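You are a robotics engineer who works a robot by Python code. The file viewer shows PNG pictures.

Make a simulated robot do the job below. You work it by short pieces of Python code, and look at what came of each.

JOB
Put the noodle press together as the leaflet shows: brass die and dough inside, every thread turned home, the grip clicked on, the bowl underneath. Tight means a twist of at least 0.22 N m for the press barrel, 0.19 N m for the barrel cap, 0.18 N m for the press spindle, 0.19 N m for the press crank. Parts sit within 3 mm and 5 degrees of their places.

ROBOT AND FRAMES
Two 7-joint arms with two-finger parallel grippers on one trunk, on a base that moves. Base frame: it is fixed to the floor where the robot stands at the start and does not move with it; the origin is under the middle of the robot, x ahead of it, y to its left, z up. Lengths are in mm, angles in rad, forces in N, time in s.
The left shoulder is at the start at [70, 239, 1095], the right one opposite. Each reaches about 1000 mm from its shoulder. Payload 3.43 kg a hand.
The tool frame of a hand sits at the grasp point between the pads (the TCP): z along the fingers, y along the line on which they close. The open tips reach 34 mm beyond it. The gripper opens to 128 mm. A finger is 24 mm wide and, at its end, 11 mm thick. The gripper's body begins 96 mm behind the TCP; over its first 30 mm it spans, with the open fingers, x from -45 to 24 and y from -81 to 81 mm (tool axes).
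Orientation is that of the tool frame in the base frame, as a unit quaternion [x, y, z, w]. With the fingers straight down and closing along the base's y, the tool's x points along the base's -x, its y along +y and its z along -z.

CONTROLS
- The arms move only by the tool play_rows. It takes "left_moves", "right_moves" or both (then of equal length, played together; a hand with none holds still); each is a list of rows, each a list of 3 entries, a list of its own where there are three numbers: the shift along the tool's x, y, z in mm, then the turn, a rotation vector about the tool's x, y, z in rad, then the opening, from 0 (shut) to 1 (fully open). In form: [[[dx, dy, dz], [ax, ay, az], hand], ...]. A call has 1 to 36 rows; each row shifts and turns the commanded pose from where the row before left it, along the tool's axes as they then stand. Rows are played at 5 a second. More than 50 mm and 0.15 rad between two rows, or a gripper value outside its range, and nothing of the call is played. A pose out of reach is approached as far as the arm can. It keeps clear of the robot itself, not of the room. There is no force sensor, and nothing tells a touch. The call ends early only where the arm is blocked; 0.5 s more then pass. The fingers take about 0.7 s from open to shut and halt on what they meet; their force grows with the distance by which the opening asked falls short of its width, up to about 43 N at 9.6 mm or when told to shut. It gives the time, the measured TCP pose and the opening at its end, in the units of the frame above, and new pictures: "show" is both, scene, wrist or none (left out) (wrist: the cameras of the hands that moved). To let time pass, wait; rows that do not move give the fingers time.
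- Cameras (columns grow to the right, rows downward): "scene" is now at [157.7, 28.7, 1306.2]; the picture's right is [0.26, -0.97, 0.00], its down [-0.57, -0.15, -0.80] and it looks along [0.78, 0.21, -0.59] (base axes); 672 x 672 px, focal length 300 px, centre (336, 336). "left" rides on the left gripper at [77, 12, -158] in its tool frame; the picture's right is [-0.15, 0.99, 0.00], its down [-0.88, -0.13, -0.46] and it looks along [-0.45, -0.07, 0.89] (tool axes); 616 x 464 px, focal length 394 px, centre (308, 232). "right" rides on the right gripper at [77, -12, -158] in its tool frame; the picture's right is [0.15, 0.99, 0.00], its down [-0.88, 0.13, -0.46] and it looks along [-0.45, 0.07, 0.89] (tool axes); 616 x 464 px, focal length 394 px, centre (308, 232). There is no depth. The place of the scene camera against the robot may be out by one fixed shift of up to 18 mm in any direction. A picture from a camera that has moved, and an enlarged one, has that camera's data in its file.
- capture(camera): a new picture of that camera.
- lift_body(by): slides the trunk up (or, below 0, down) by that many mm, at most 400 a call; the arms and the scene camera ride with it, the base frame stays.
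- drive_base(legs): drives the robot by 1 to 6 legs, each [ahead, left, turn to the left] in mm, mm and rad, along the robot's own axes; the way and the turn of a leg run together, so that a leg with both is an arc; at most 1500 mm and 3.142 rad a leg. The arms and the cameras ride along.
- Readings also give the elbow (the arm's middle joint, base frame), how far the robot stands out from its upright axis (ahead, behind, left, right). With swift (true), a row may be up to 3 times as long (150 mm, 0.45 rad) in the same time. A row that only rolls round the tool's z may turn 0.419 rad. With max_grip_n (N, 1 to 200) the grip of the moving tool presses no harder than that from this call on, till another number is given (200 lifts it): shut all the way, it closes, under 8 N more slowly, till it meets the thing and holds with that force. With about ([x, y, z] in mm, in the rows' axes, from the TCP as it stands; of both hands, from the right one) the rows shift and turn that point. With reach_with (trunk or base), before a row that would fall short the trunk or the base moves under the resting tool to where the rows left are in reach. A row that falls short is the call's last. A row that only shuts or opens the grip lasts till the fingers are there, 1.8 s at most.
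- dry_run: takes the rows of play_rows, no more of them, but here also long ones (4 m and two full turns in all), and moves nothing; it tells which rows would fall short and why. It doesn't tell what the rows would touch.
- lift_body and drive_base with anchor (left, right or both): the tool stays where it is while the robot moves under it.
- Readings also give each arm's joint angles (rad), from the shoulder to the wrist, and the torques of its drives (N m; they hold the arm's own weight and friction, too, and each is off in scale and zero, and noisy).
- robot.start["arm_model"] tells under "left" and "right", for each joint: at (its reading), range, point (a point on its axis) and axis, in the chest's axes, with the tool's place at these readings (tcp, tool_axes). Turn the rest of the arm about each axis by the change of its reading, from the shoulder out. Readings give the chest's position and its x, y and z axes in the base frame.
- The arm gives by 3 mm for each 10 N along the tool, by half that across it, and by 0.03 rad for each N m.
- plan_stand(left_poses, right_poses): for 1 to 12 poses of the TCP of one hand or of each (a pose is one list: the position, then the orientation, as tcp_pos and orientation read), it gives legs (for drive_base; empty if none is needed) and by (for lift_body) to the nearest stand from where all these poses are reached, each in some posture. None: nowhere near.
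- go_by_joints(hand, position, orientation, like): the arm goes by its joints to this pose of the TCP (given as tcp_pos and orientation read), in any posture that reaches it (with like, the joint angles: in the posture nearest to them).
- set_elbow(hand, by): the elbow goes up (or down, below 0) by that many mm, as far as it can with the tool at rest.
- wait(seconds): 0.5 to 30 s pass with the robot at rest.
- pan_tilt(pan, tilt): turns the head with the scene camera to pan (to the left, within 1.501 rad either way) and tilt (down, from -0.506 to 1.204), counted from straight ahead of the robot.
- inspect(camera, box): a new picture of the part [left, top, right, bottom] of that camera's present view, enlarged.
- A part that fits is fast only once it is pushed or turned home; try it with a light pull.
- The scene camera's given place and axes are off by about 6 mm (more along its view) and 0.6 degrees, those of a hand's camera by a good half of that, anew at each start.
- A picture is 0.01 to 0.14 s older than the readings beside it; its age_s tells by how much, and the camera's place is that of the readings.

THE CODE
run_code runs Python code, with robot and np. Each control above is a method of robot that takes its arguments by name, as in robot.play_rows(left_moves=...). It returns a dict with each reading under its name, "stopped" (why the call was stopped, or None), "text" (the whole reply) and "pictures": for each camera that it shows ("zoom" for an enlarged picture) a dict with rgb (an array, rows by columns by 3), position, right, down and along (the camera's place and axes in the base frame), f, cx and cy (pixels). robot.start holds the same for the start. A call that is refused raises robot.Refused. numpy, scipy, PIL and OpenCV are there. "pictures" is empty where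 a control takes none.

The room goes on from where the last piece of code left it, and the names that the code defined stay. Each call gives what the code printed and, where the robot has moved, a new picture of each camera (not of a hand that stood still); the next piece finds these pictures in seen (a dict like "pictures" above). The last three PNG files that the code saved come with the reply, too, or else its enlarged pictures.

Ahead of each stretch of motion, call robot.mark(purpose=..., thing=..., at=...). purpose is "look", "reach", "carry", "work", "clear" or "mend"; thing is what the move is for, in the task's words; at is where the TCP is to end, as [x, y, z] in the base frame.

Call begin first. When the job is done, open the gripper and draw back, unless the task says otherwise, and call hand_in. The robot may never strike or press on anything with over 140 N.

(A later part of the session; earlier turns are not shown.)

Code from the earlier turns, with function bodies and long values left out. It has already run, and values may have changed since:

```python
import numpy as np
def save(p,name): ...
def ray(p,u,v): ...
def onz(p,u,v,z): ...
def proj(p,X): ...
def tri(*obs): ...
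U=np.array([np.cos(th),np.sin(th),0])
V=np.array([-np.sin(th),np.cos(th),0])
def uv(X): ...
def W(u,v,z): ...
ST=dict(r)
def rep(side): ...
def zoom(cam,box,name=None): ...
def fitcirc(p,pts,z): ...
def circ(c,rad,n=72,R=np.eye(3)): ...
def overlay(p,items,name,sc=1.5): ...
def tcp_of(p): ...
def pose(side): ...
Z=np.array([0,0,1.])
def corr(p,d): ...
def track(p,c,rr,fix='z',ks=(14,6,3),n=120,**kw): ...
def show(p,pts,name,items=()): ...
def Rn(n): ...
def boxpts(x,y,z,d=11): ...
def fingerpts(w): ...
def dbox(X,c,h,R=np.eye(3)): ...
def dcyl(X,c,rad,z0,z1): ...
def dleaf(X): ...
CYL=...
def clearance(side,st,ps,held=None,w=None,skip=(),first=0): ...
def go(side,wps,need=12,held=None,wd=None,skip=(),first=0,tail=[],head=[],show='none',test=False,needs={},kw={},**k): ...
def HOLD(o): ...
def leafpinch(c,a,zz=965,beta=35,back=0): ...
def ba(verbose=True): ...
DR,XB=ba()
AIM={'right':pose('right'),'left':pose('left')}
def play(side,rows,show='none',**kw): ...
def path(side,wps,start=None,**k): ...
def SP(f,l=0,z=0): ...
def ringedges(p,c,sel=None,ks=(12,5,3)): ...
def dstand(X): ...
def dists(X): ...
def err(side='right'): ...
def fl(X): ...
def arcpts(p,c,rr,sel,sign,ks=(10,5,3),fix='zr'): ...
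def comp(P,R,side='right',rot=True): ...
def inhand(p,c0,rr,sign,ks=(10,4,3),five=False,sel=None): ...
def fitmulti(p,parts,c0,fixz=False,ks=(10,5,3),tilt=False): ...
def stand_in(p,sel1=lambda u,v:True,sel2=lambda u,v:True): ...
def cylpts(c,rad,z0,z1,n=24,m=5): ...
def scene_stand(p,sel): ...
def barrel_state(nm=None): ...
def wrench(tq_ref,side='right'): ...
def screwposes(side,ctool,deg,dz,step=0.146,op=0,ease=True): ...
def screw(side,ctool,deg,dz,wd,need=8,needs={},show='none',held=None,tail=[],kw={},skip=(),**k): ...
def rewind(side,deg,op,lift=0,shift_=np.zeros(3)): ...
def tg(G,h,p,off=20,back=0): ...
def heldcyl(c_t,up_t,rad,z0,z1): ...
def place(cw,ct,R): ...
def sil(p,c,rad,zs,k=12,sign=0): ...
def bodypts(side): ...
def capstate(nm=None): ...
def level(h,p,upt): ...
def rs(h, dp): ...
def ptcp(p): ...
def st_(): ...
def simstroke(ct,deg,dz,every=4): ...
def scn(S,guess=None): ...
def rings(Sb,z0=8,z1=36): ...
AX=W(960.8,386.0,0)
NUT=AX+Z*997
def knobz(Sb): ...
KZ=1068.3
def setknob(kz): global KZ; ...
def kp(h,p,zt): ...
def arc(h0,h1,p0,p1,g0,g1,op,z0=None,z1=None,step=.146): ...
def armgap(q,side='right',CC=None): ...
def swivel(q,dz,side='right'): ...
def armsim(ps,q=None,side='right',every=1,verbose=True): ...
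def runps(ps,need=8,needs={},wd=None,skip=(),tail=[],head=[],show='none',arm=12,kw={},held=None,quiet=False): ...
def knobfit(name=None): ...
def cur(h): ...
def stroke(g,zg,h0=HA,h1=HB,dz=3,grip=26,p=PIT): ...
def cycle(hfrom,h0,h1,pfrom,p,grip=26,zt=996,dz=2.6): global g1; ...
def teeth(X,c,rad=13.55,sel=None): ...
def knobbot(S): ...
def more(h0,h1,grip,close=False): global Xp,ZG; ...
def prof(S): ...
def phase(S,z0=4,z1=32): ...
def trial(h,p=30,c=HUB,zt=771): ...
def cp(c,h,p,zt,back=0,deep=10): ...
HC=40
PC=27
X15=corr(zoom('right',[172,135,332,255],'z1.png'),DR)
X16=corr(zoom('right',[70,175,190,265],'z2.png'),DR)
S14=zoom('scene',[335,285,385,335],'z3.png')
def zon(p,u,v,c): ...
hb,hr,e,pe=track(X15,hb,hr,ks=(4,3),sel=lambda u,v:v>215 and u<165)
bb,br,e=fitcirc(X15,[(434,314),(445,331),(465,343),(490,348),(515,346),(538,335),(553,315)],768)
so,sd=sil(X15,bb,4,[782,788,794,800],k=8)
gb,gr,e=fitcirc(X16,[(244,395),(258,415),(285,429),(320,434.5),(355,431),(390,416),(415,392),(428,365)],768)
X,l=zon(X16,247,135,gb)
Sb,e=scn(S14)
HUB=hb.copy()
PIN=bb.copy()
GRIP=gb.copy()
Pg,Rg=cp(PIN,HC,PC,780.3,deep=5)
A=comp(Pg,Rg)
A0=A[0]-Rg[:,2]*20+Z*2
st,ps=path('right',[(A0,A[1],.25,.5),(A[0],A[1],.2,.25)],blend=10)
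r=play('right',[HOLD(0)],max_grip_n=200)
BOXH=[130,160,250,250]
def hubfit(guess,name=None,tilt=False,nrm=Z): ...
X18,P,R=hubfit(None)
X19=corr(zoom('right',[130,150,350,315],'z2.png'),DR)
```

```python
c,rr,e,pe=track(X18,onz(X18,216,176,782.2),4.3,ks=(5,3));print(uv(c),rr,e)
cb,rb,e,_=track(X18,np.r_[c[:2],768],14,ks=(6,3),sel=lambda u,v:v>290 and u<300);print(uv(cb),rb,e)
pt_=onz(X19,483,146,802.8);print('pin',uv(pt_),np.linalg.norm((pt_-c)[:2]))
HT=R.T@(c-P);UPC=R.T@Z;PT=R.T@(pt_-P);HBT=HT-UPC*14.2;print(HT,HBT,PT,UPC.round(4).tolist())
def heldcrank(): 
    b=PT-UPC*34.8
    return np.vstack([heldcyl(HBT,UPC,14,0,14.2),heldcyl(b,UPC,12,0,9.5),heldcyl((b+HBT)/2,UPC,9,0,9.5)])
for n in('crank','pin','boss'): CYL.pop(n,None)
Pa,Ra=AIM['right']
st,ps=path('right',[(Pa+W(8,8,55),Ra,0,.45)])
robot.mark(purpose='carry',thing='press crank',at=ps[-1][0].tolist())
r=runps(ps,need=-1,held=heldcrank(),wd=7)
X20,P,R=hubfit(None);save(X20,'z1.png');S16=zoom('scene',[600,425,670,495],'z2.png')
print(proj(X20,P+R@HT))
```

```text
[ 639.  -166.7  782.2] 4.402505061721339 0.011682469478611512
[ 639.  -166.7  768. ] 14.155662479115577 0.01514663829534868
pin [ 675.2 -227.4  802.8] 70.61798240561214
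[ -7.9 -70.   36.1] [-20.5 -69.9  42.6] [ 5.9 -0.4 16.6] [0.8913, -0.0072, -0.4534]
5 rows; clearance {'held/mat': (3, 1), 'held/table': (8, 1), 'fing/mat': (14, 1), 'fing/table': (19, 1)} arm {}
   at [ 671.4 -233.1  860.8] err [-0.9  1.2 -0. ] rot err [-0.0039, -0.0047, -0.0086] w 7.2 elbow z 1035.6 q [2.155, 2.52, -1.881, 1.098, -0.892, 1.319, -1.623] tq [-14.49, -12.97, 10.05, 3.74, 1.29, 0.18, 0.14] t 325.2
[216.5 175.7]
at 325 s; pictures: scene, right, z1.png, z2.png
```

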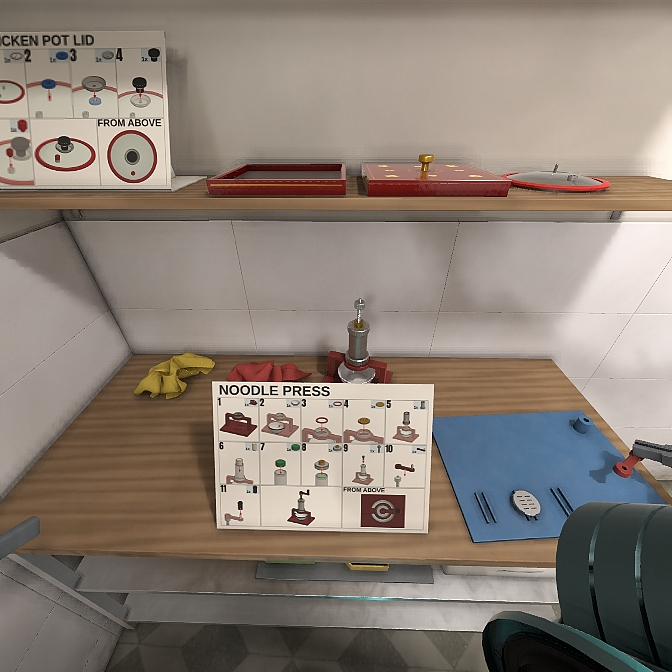

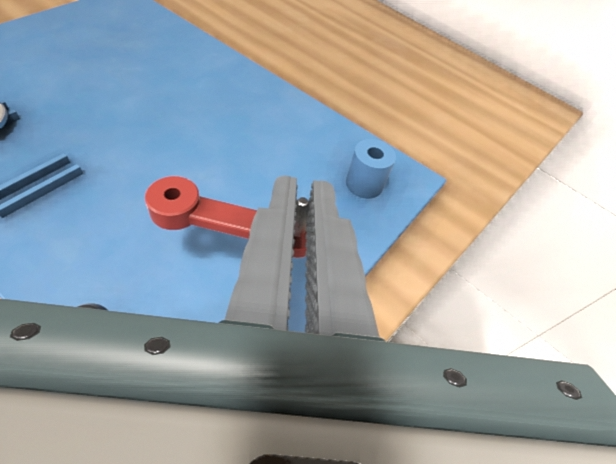

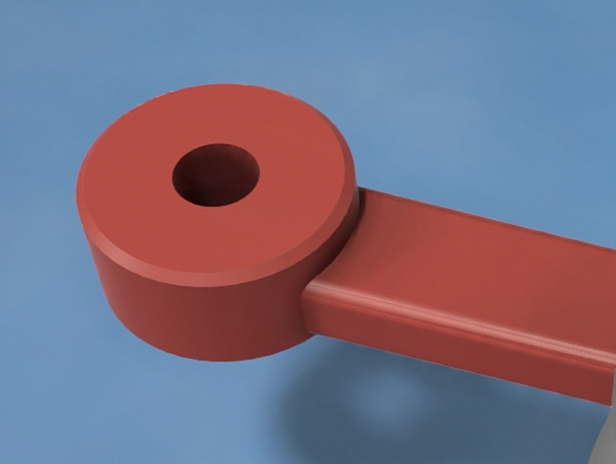

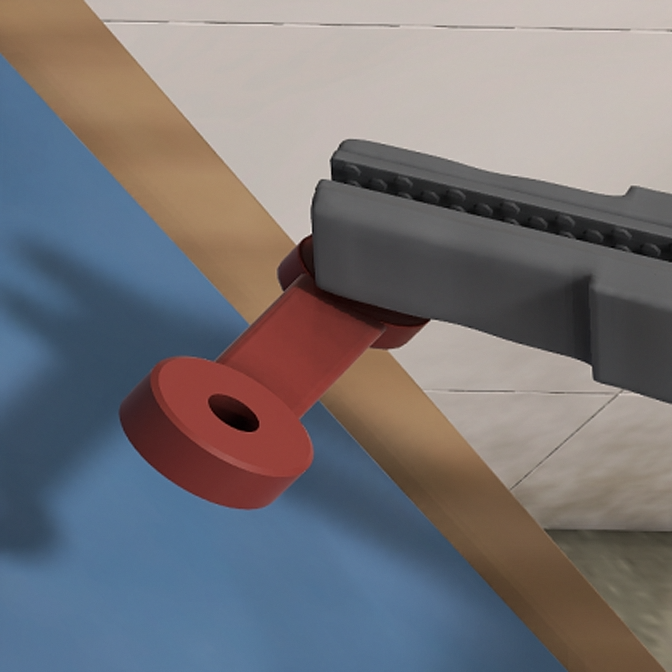

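```python
setknob(1056);STUD=AX+Z*1066
h0=68
Rc=level(h0,PC,UPC);Ph,_=place(STUD+Z*7,HBT,Rc)
R2=level(h0-4,PC,UPC);P2,_=place(STUD+W(-14,-40,11),HBT,R2)
wps=[(W(770,-130,1020),level(48,PC,UPC),0),(P2,R2,0),(Ph,Rc,0,.35)]
st,ps=path('right',wps,blend=[110,25]);armsim(ps,every=4)
robot.mark(purpose='carry',thing='press crank',at=Ph.tolist())
r=runps(ps,need=9,needs={'held/stud':6},held=heldcrank(),wd=7)
if r:
    X21,P,R=hubfit(None);X22=corr(zoom('right',[125,160,265,265],'z1.png'),DR);S17=zoom('scene',[340,275,385,320],'z2.png')
```

```text
0 [2.14, 2.5, -1.88, 1.13, -0.89, 1.31, -1.58] e0.000 elb [ 272. -145. 1042.] wr [ 523. -363.  983.] {}
4 [2.02, 2.38, -1.79, 1.44, -0.87, 1.18, -1.28] e0.000 elb [ 303. -168. 1093.] wr [ 619. -288. 1102.] {}
8 [2.0, 2.17, -1.83, 1.65, -0.92, 0.97, -1.03] e0.000 elb [ 385. -172. 1127.] wr [ 721. -158. 1158.] {}
12 [2.02, 1.85, -1.95, 1.67, -0.93, 0.76, -0.87] e0.000 elb [ 508. -142. 1175.] wr [ 822.  -17. 1193.] {}
16 [2.01, 1.49, -2.07, 1.49, -0.72, 0.64, -0.94] e0.000 elb [ 623.  -63. 1238.] wr [ 913.  109. 1220.] {'shelf': 38}
19 [1.95, 1.4, -2.06, 1.41, -0.59, 0.64, -1.05] e0.000 elb [ 648.  -35. 1249.] wr [ 937.  138. 1217.] {'shelf': 39}
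20 rows; clearance {'held/stud': (8, 19), 'body/shelf': (11, 17), 'held/knob': (17, 20)} arm {'shelf': 38}
   at [1015.8  333.2 1110. ] err [ 0.7  0.  -0. ] rot err [-0.0049, -0.0045, -0.0084] w 7.2 elbow z 1240.7 q [1.855, 1.426, -1.937, 1.449, -0.667, 0.639, -1.002] tq [13.74, -7.09, 12.32, -0.23, 0.64, -0.63, 0.27] t 330.5
at 331 s; pictures: scene, right, z1.png, z2.png
```

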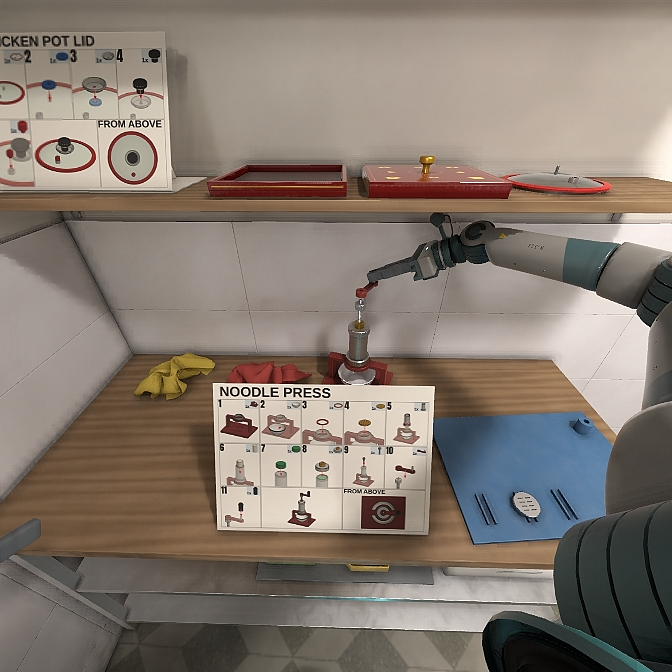

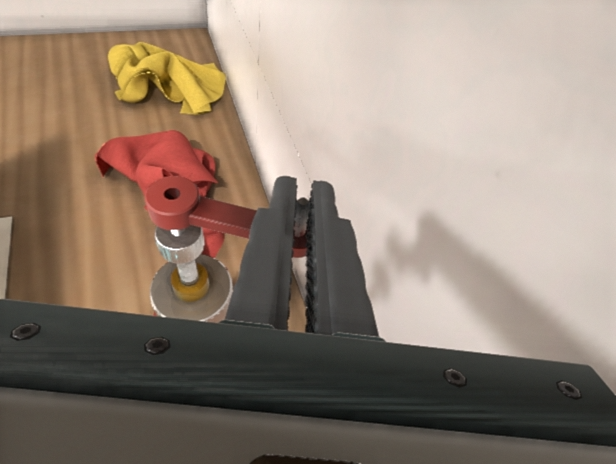

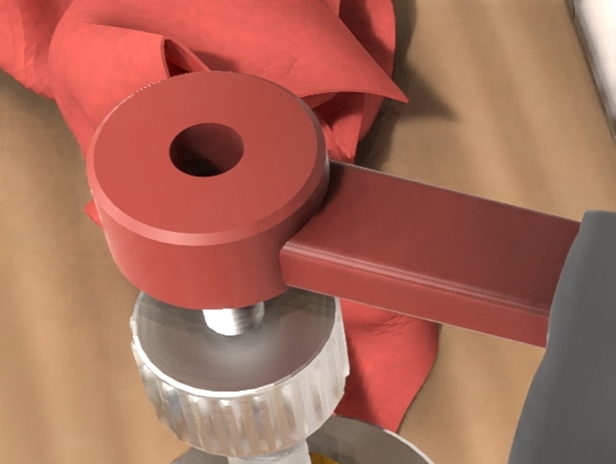

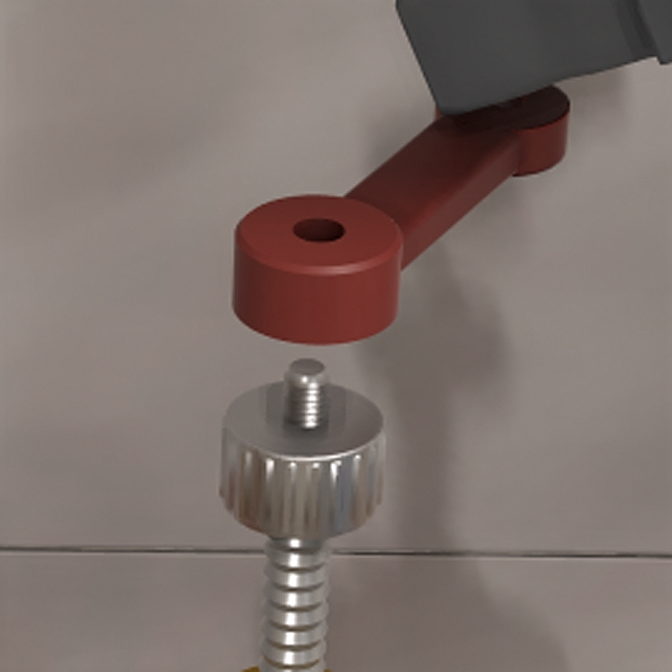

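```python
K=AX+Z*KZ
def anchor(p,c,target):
    q=dict(p);q['position']=np.array(p['position'])+(target-c);return q
# wrist
kw_,kr,e,pk=track(X22,onz(X22,234,328,KZ),12.8,ks=(10,5,3),sel=lambda u,v:v>322,sign=1);print('knob (wrist)',uv(kw_),kr,e)
hw=P+R@HT;hw2,hr_,e,ph=track(X22,hw,4.4,ks=(5,3));print('hole (wrist)',uv(hw),uv(hw2),hr_,e)
show(X22,np.vstack([pk,ph]),'z1.png',[circ(kw_,kr)])
# scene
Sb=dict(S17);Sb['position']=S17['position']+W(.5,10,0)
ks_,kr2,e,pk2=track(Sb,onz(Sb,304,420,KZ),13.2,ks=(8,4,3),sel=lambda u,v:abs(u-306)>30 or v>430);print('knob (scene)',uv(ks_),kr2,e)
st_s=zon(Sb,307,366,ks_);print('stud top',uv(st_s[0]),st_s[1])
hs,hr2,e,ph2=track(Sb,onz(Sb,319,230,hw[2]),4.4,ks=(5,3));print('hole (scene)',uv(hs),hr2,e)
show(Sb,np.vstack([pk2,ph2]),'z2.png',[circ(ks_,kr2)])
Xa=anchor(X22,kw_,K);Sa_=anchor(Sb,ks_,K)
H,e=tri((Xa,*proj(X22,hw2)),(Sa_,*proj(Sb,hs)));print('hole top - knob top',uv(H-K),e,'up',uv(R@UPC).round(4).tolist())
```

```text
knob (wrist) [ 960.8  382.3 1056. ] 12.602857505308007 0.08510718896324043
hole (wrist) [ 962.1  386.3 1086.7] [ 962.   386.6 1086.7] 4.390696804462835 0.011915843811539428
knob (scene) [ 961.   386.8 1056. ] 13.554115404744579 0.09711442833740769
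stud top [ 961.   386.8 1066.4] 0.015692119756750042
hole (scene) [ 972.3  385.2 1086.7] 4.478189698094509 0.03766288476143442
hole top - knob top [ 1.3 -0.7 36. ] [0.2 0.2] up [-0.0044, 0.005, 1.0]
at 331 s; pictures: z1.png, z2.png
```

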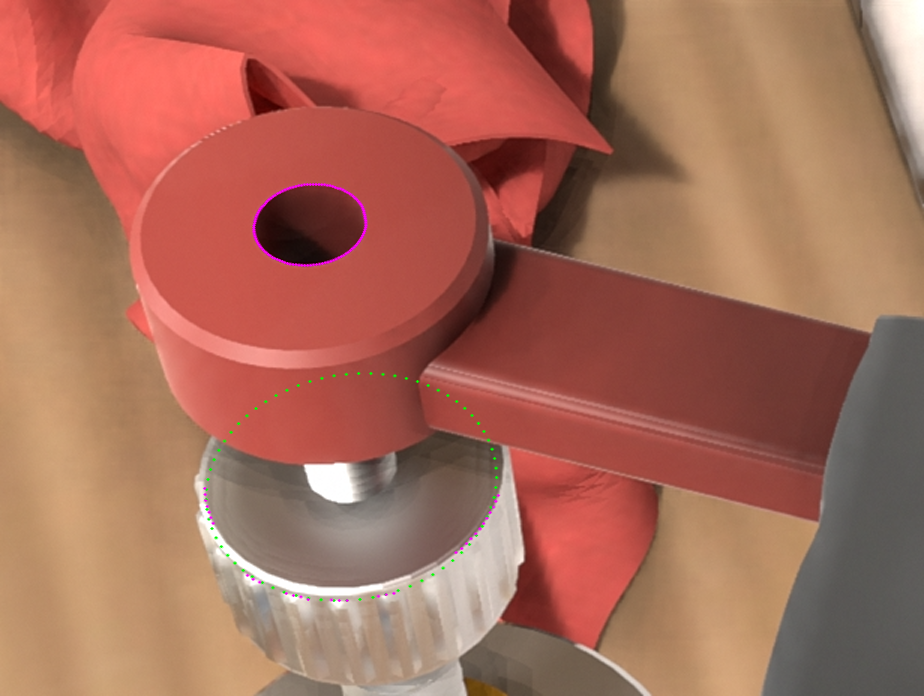

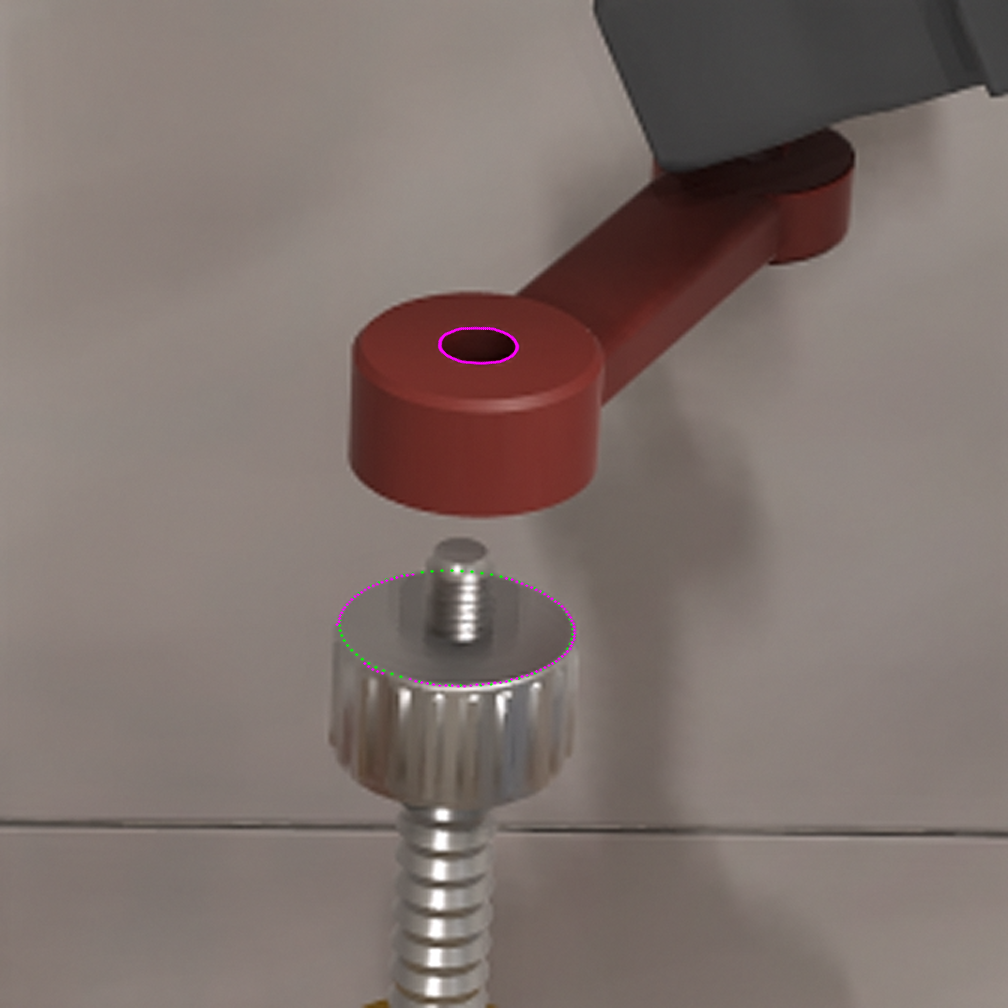

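```python
def meas(names=True):
    Xr=zoom('right',[125,160,265,265]);P,R=tcp_of(Xr);X=corr(Xr,DR);S=zoom('scene',[340,275,385,320])
    Sb=dict(S);Sb['position']=S['position']+W(.5,10,0)
    return X,Sb,P,R
def knob_wrist(X,guess):
    c,n_,e,pk=fitmulti(X,[(0,12.9,0,lambda u,v,c=proj(X,guess):v>c[1]+5)],guess,fixz=True,ks=(10,5,3));return c,e,pk
def knob_scene(Sb,guess):
    c0=proj(Sb,guess)
    c,n_,e,pk=fitmulti(Sb,[(0,13.55,0,lambda u,v:v>c0[1]+8),(-16.3,14.1,0,lambda u,v:v>c0[1]+100 and abs(u-c0[0]+4)>36)],guess,fixz=True,ks=(12,5,3));return c,e,pk
KW=onz(X22,*proj(X22,kw_),1051);KS=ks_.copy()
print(knob_wrist(X22,KW)[:2],KW,knob_scene(Sb,KS)[:2],KS)
def offs():
    global KW,KS
    X,Sb,P,R=meas()
    KW,e1,pk=knob_wrist(X,KW);KS,e2,pk2=knob_scene(Sb,KS)
    hw,_,e3,ph=track(X,P+R@HT,4.4,fix='zr',ks=(8,4,3));g=KS+(hw-KW);hs,_,e4,ph2=track(Sb,g,4.45,fix='zr',ks=(10,5,3))
    H,e=tri((anchor(X,KW,K),*proj(X,hw)),(anchor(Sb,KS,K),*proj(Sb,hs)))
    print('hub bottom - knob top',uv(H-R@UPC*14.3-K),e,'fits',np.round([e1,e2,e3,e4],2).tolist(),'hole in hand',R.T@(hw-P)-HT,'up',uv(R@UPC).round(4).tolist(),'KW',uv(KW),'KS',uv(KS))
    show(X,np.vstack([pk,ph]),'z1.png');show(Sb,np.vstack([pk2,ph2]),'z2.png')
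    return H-R@UPC*14.3-K
d=offs();TQ0=np.array(ST['right_joint torques'])
Pa,Ra=AIM['right'];P,R=pose('right');M=Rn(R@UPC).T
cb=Pa+Ra@HBT-d+Z*(10.3+2.2);Rn_=M@Ra
st,ps=path('right',[(cb-Rn_@HBT,Rn_,0,.1)])
robot.mark(purpose='carry',thing='press crank',at=ps[-1][0].tolist())
r=runps(ps,need=9,wd=7);d=offs()
```

```text
(array([ 873.7,  556.6, 1051. ]), 0.04501356618899699) [ 873.8  555.3 1051. ] (array([ 874.2,  556.1, 1056. ]), 0.09046429281490642) [ 873.9  556.1 1056. ]
hub bottom - knob top [ 1.3 -0.8 21.4] [0. 0.] fits [0.04, 0.08, 0.01, 0.04] hole in hand [ 0.1 -0.1  0.2] up [-0.0044, 0.005, 1.0] KW [ 960.8  387.3 1051. ] KS [ 961.2  386.6 1056. ]
4 rows; clearance {'body/shelf': (14, 1)} arm {}
   at [1015.4  334.8 1100. ] err [ 1.4  1.  -0.7] rot err [-0.0021, -0.0011, -0.0077] w 7.2 elbow z 1241.5 q [1.824, 1.424, -1.932, 1.445, -0.628, 0.623, -1.038] tq [14.15, -7.02, 12.29, -1.63, 0.53, -0.52, 0.11] t 331.7
hub bottom - knob top [ 0.3  0.5 11.5] [0.1 0.1] fits [0.1, 0.11, 0.01, 0.04] hole in hand [ 0.1 -0.1  0.2] up [0.0033, -0.0029, 1.0] KW [ 961.   388.3 1051. ] KS [ 961.1  386.7 1056. ]
at 332 s; pictures: scene, right, z1.png, z2.png
```

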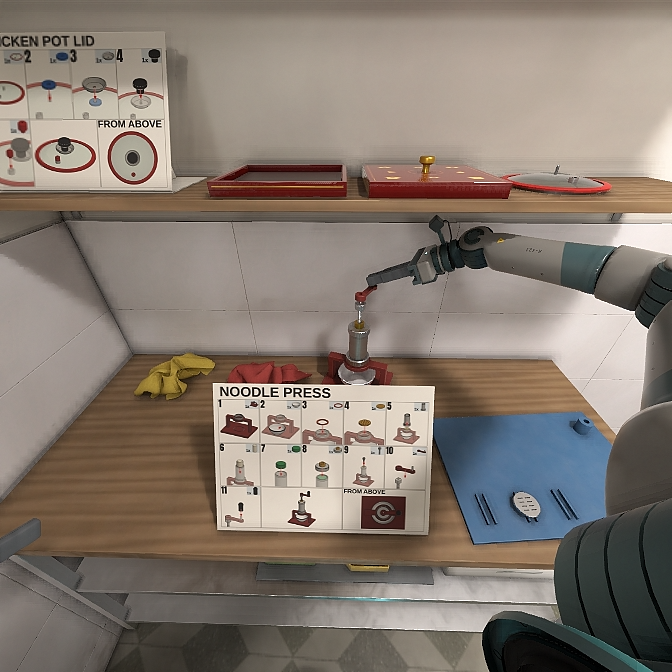

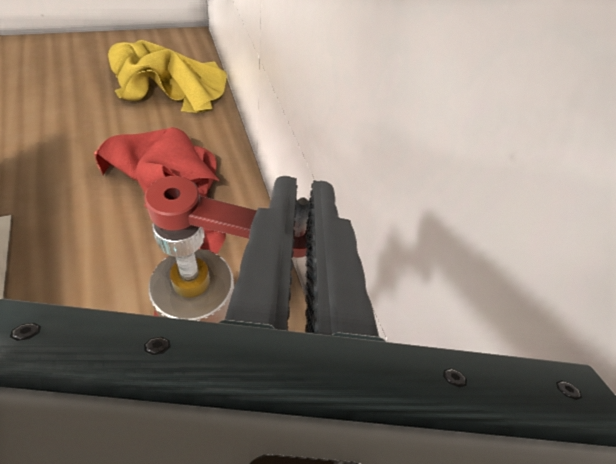

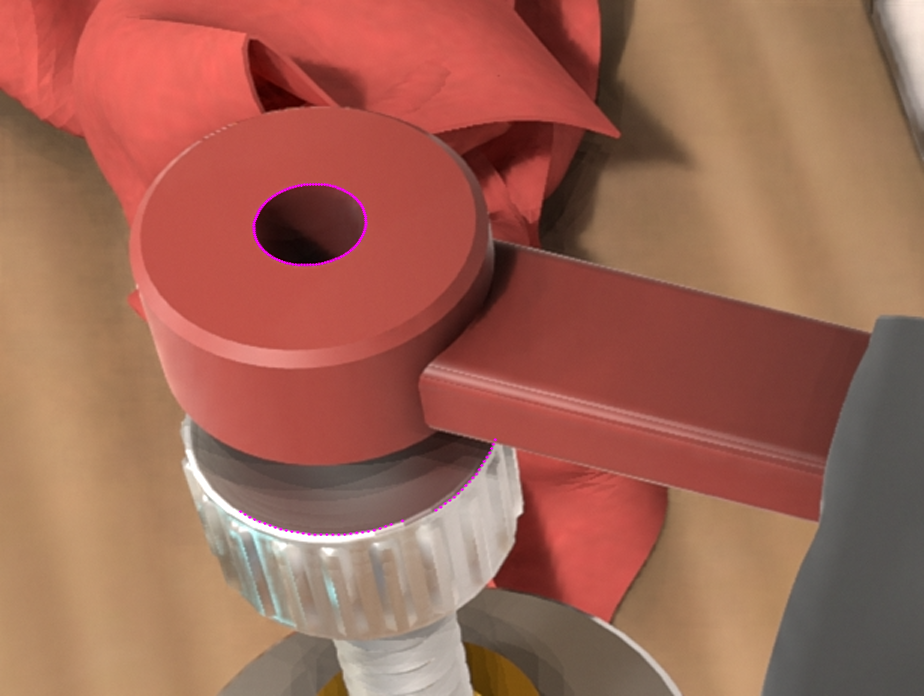

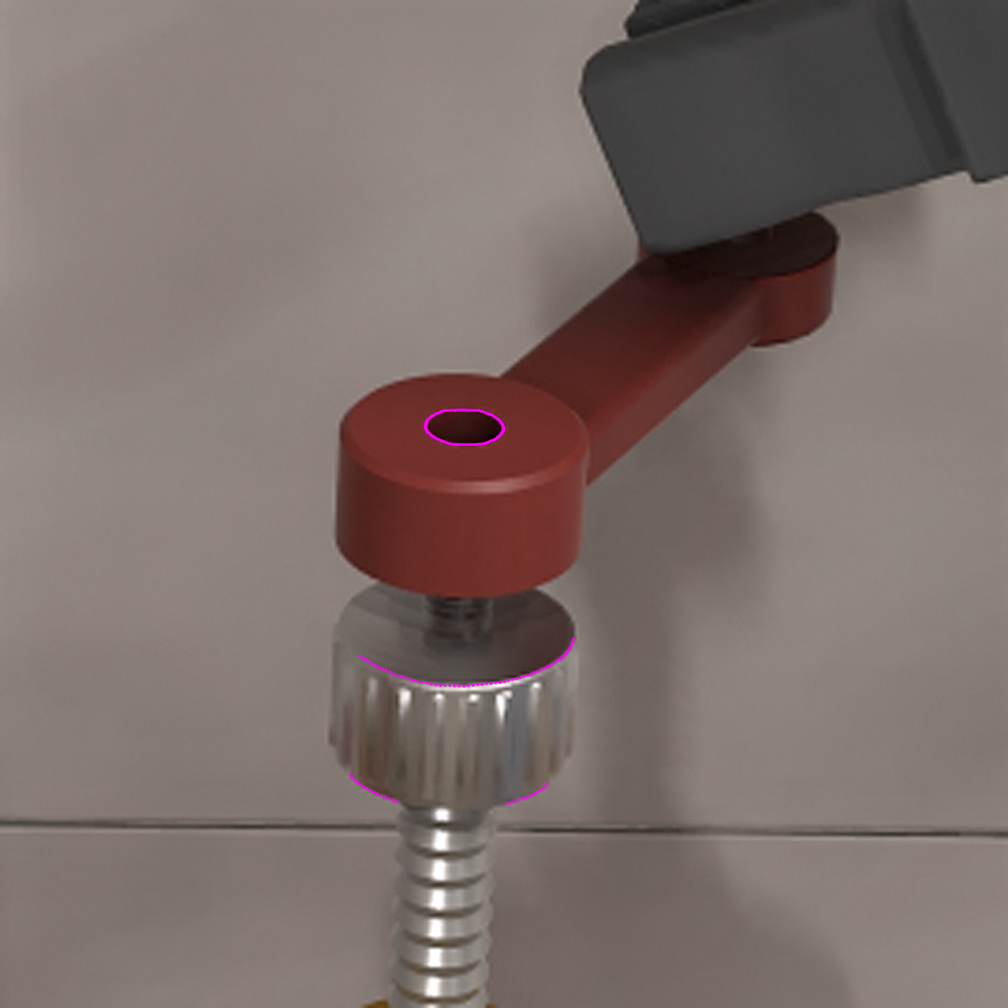

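```python
TQ0=np.array(ST['right_joint torques']);Pa,Ra=AIM['right'];P0_,R0_=pose('right')
st,ps=path('right',[(Pa-W(.3,.5,4.8),Ra,0,.05)])
robot.mark(purpose='carry',thing='press crank',at=ps[-1][0].tolist())
r=runps(ps,need=9,wd=7);d=offs();wrench(TQ0)
```

```text
4 rows; clearance {} arm {}
   at [1014.   334.1 1096.2] err [0.3 0.8 0.3] rot err [-0.0025, 0.0008, -0.0088] w 7.2 elbow z 1241.4 q [1.815, 1.424, -1.932, 1.447, -0.623, 0.618, -1.045] tq [12.88, -5.09, 12.08, -1.4, 0.61, -0.66, 0.13] t 332.8
hub bottom - knob top [-0.   0.3  7.5] [0.2 0.2] fits [0.05, 0.11, 0.01, 0.08] hole in hand [ 0.1 -0.1  0.2] up [0.0052, -0.0025, 1.0] KW [ 959.8  388.  1051. ] KS [ 960.9  387.  1056. ]
   hand exerts F [-1.4 -1.4 -0.8] M [0.36, -0.24, -0.23]
at 333 s; pictures: scene, right, z1.png, z2.png
```

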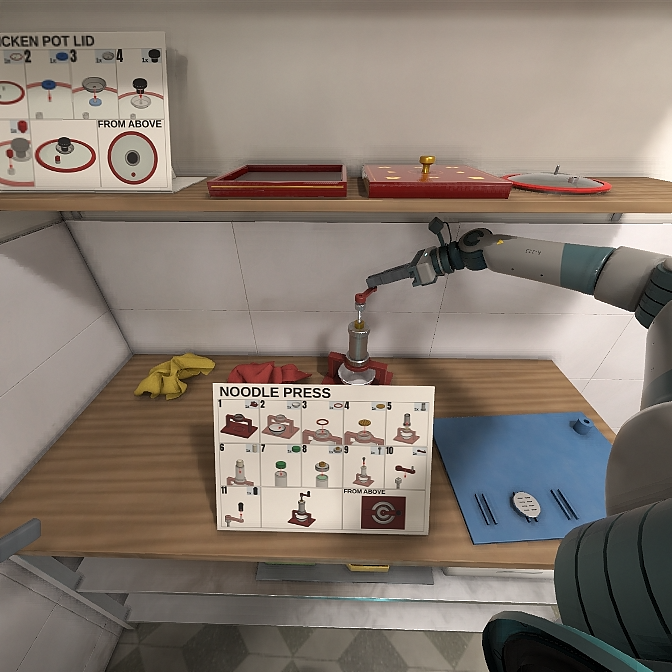

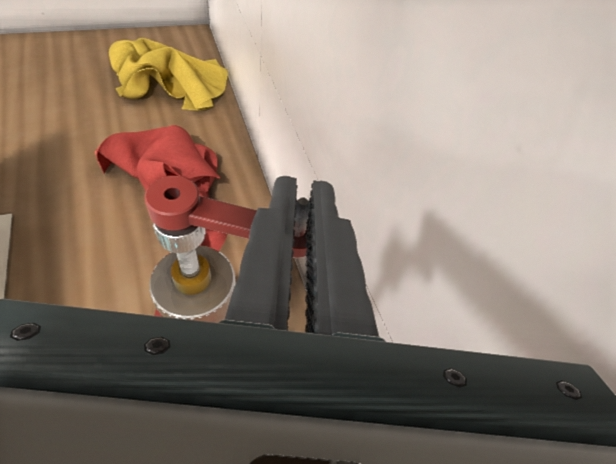

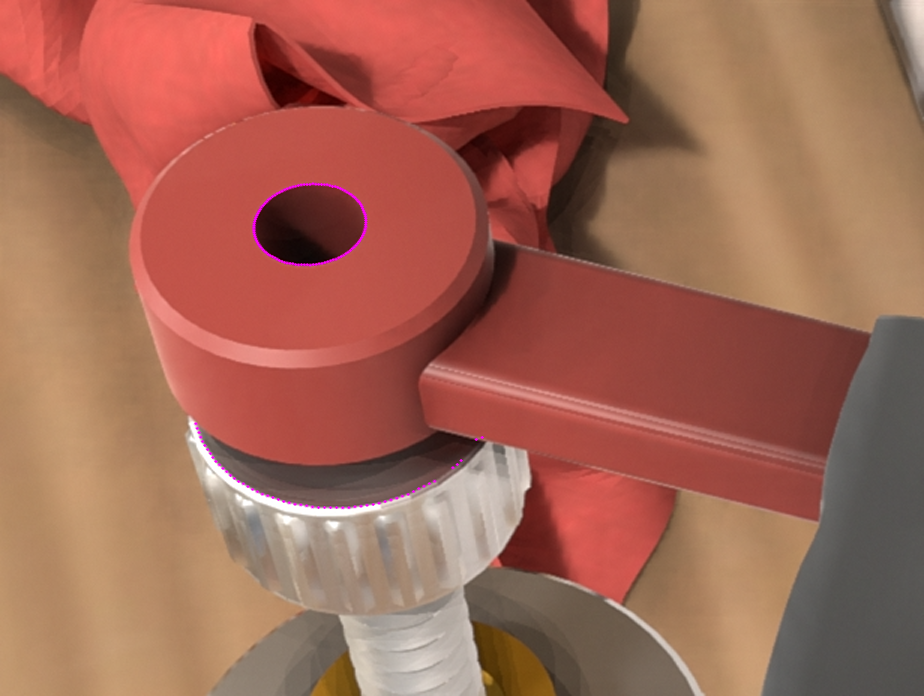

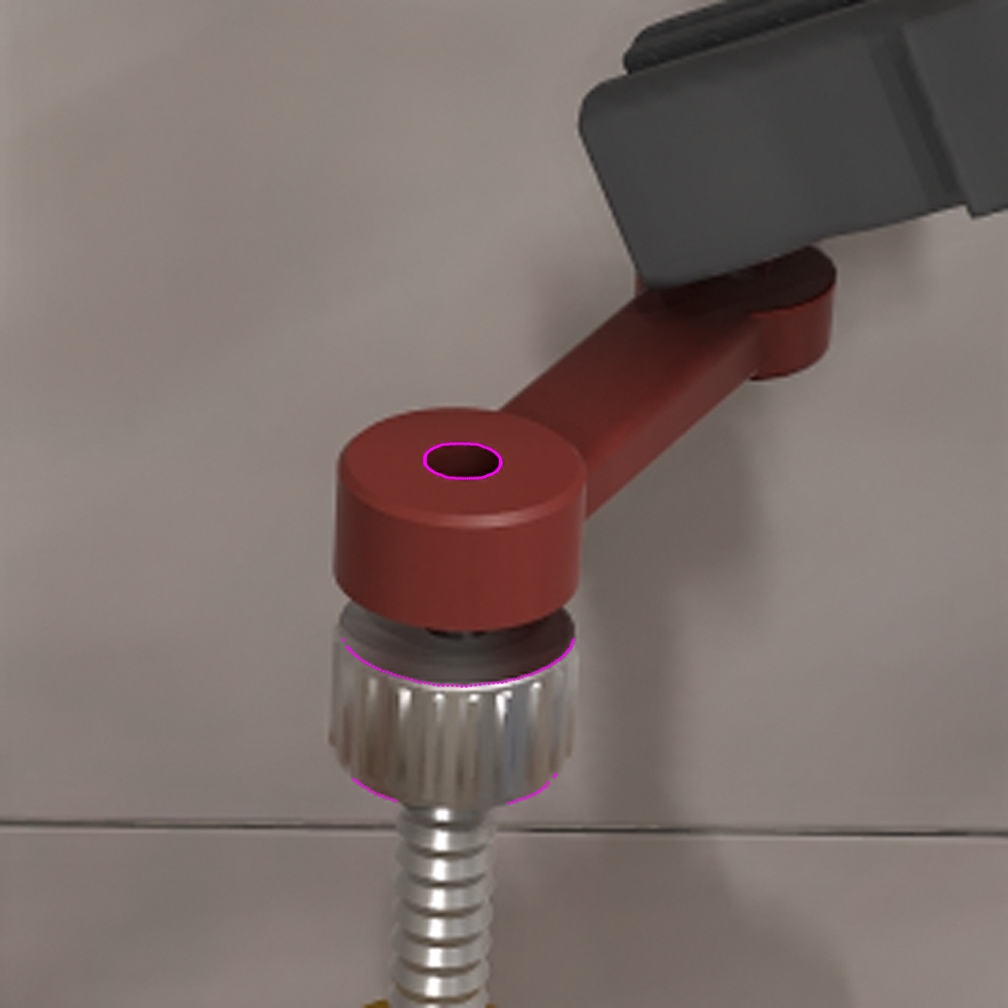

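```python
Pa,Ra=AIM['right']
st,ps=path('right',[(Pa-W(0,.3,3.5),Ra,0,.05)])
robot.mark(purpose='carry',thing='press crank',at=ps[-1][0].tolist())
r=runps(ps,need=9,wd=7);d=offs();wrench(TQ0)
```

```text
4 rows; clearance {} arm {}
   at [1014.6  334.1 1091.3] err [ 1.   1.2 -1.1] rot err [-0.0048, -0.0026, -0.009] w 7.2 elbow z 1240.1 q [1.808, 1.426, -1.932, 1.45, -0.623, 0.609, -1.051] tq [12.16, -7.19, 10.65, 0.35, 0.83, 0.04, 0.14] t 333.9
hub bottom - knob top [ 0.  -0.2  3.9] [0.1 0.1] fits [0.03, 0.1, 0.01, 0.04] hole in hand [-0.1  0.1 -0.1] up [0.0018, -0.0002, 1.0] KW [ 960.7  386.8 1051. ] KS [ 960.8  387.  1056. ]
   hand exerts F [-3.   1.8 -3.3] M [0.53, -0.24, -0.14]
at 334 s; pictures: scene, z1.png, z2.png
```

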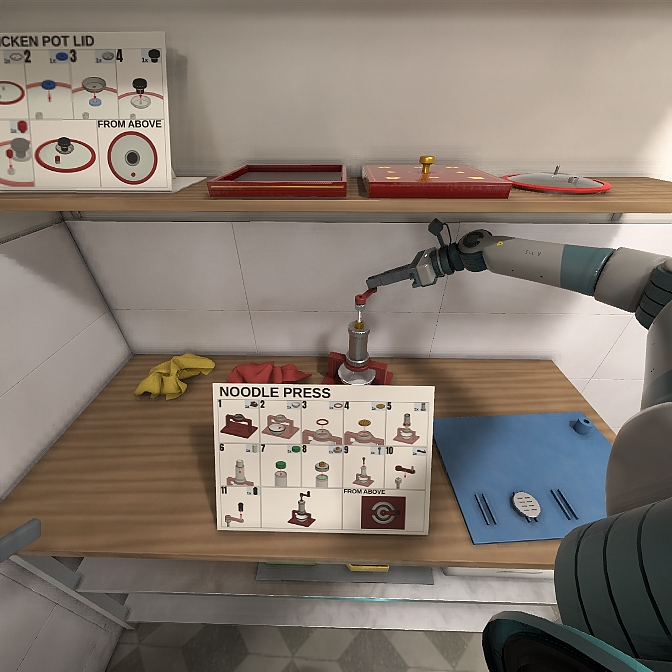

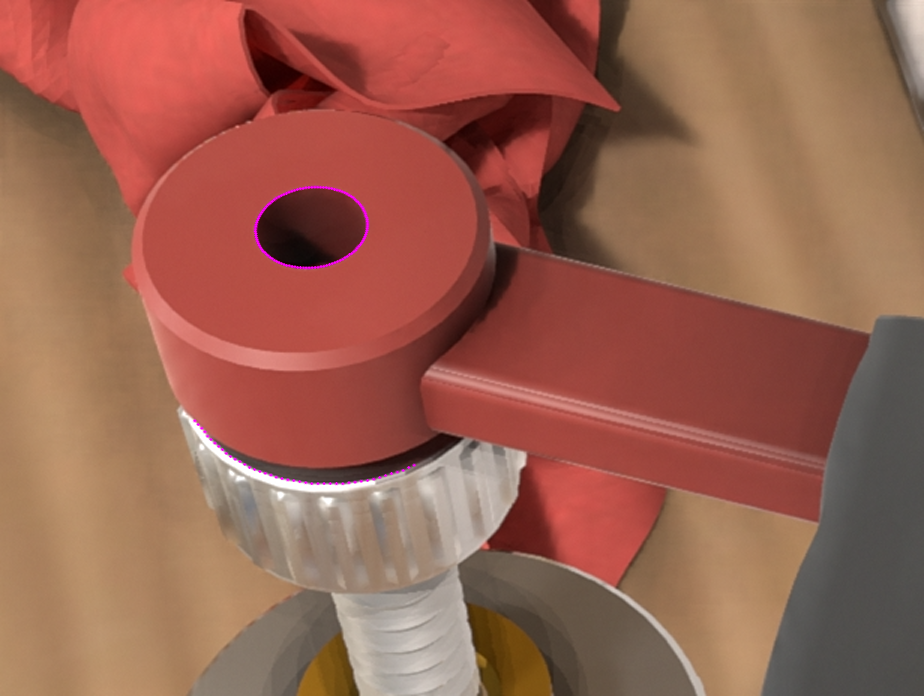

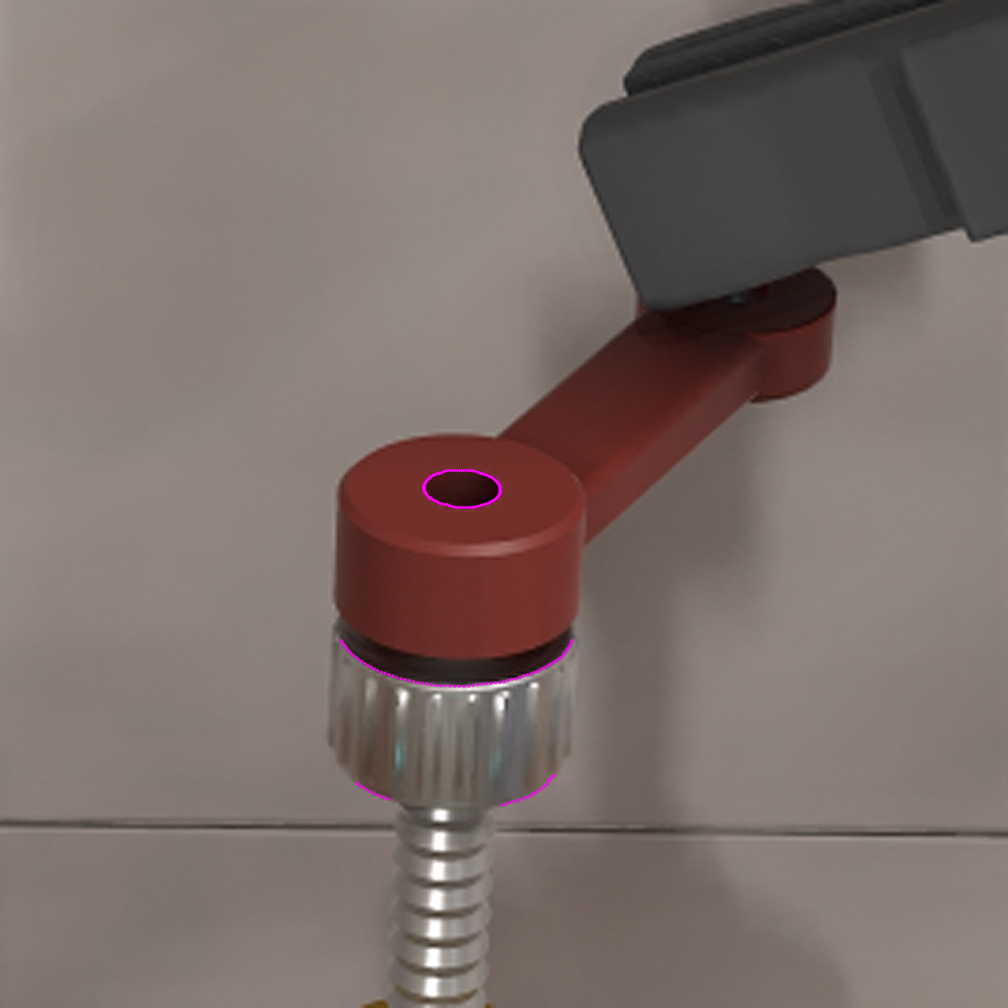

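```python
st,ps=screwposes('right',HBT,85,1.5);armsim(ps,every=3)
robot.mark(purpose='work',thing='press crank',at=ps[-1][0].tolist())
r=runps(ps,need=9,wd=7)
S18=zoom('scene',[330,270,390,330],'z2.png');Xr=zoom('right',[125,160,345,325]);P,R=tcp_of(Xr);X23=corr(Xr,DR);overlay(X23,[circ(P+R@HT,4.4),circ(P+R@PT,2.5)],'z1.png');wrench(TQ0)
```

```text
0 [1.83, 1.45, -1.96, 1.5, -0.7, 0.54, -0.95] e0.000 elb [ 639.  -47. 1238.] wr [ 919.  139. 1199.] {'shelf': 58}
3 [1.99, 1.56, -2.08, 1.88, -2.1, 0.45, 0.58] e0.000 elb [ 605.  -80. 1227.] wr [ 825.  175. 1198.] {}
6 [1.97, 1.5, -2.09, 2.14, -2.69, 0.97, 1.39] e0.000 elb [ 622.  -65. 1236.] wr [ 753.  245. 1198.] {}
9 [1.92, 1.28, -2.09, 2.23, -2.7, 1.55, 1.8] e0.000 elb [ 680.    8. 1266.] wr [ 714.  337. 1198.] {}
11 [1.89, 1.14, -2.06, 2.19, -2.6, 1.79, 1.98] e0.000 elb [ 707.   59. 1278.] wr [ 709.  387. 1197.] {}
12 rows; clearance {} arm {}
   at [ 913.1  327.7 1093.1] err [2.  0.6 2.2] rot err [-0.0087, -0.0042, -0.0049] w 7.2 elbow z 1284.5 q [1.939, 1.127, -2.112, 2.203, -2.576, 1.794, 1.997] tq [14.28, -4.73, 7.81, -0.61, -0.17, 0.8, 0.24] t 337.1
   hand exerts F [-2.9 -6.8 -4. ] M [-0.15, -1.93, 0.59]
at 337 s; pictures: scene, right, z2.png, z1.png
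```

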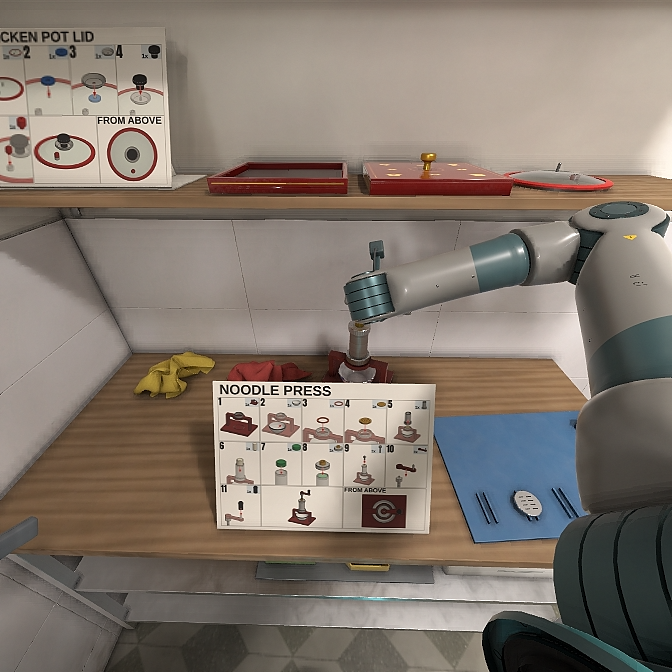

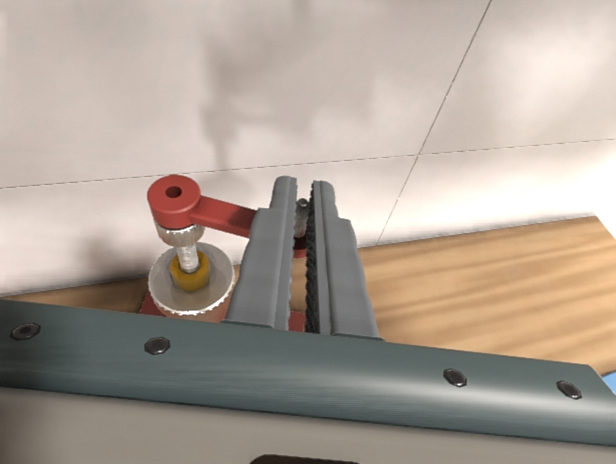

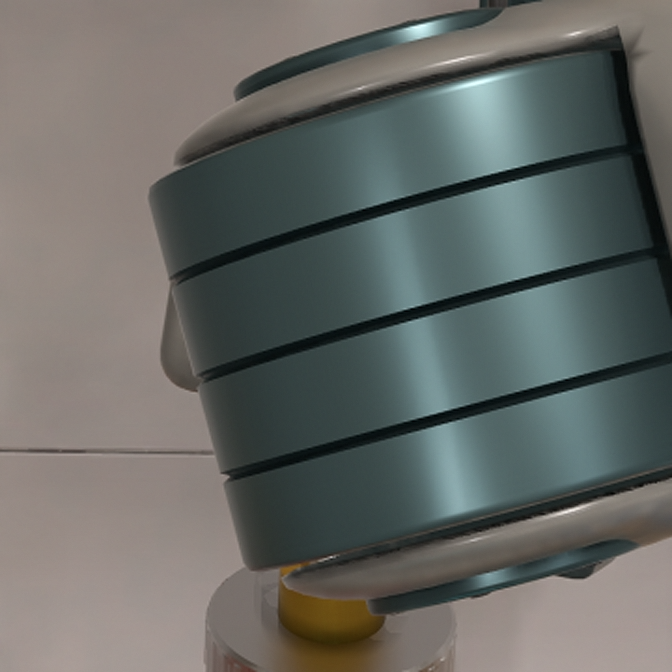

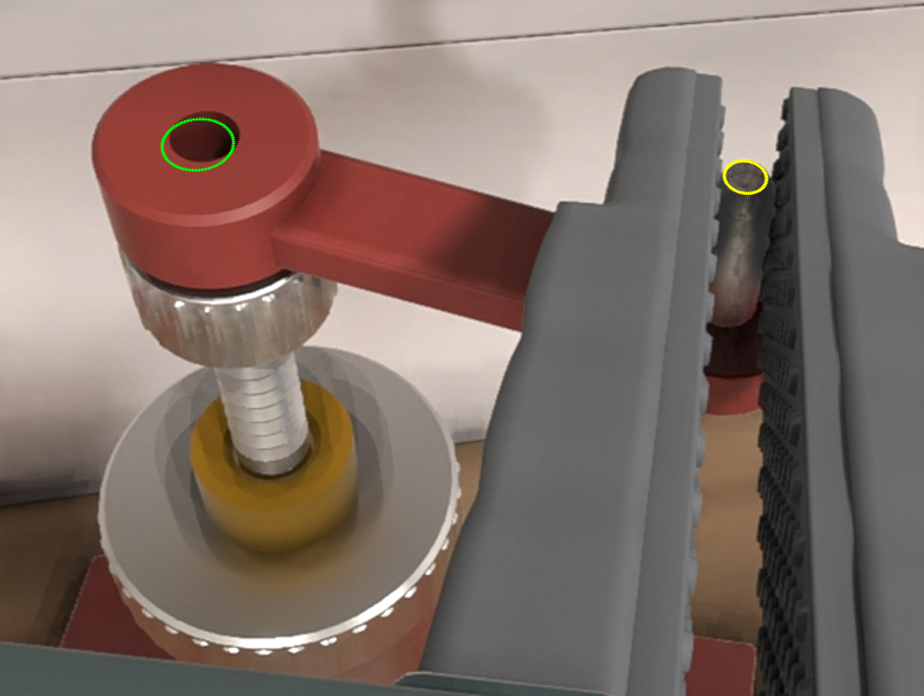

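```python
Xr=zoom('right',[125,160,265,265]);P,R=tcp_of(Xr);X24=corr(Xr,DR)
hw,_,e3,ph=track(X24,P+R@HT,4.4,fix='zr',ks=(14,6,3))
kw2,e1,pk=knob_wrist(X24,hw-Z*17.5)
X,l=zon(X24,*proj(X24,kw2),hw);print('gap',hw[2]-X[2]-14.3,l,e1,'hole',uv(hw),'knob',uv(X))
show(X24,np.vstack([pk,ph]),'z1.png',[circ(hw-Z*14.3,14.1)])
print('pin',uv(P+R@PT),np.linalg.norm((P+R@PT-AX)[:2]),np.degrees(np.arctan2((P+R@PT-AX)@V,(P+R@PT-AX)@U)))
```

```text
gap 3.6713985187222526 0.5698436911860055 0.05633722772053673 hole [ 962.8  385.2 1070.4] knob [ 962.7  385.8 1052.5]
pin [ 930.   322.9 1091. ] 70.27056175795455 -116.02069662600748
at 337 s; pictures: z1.png
```

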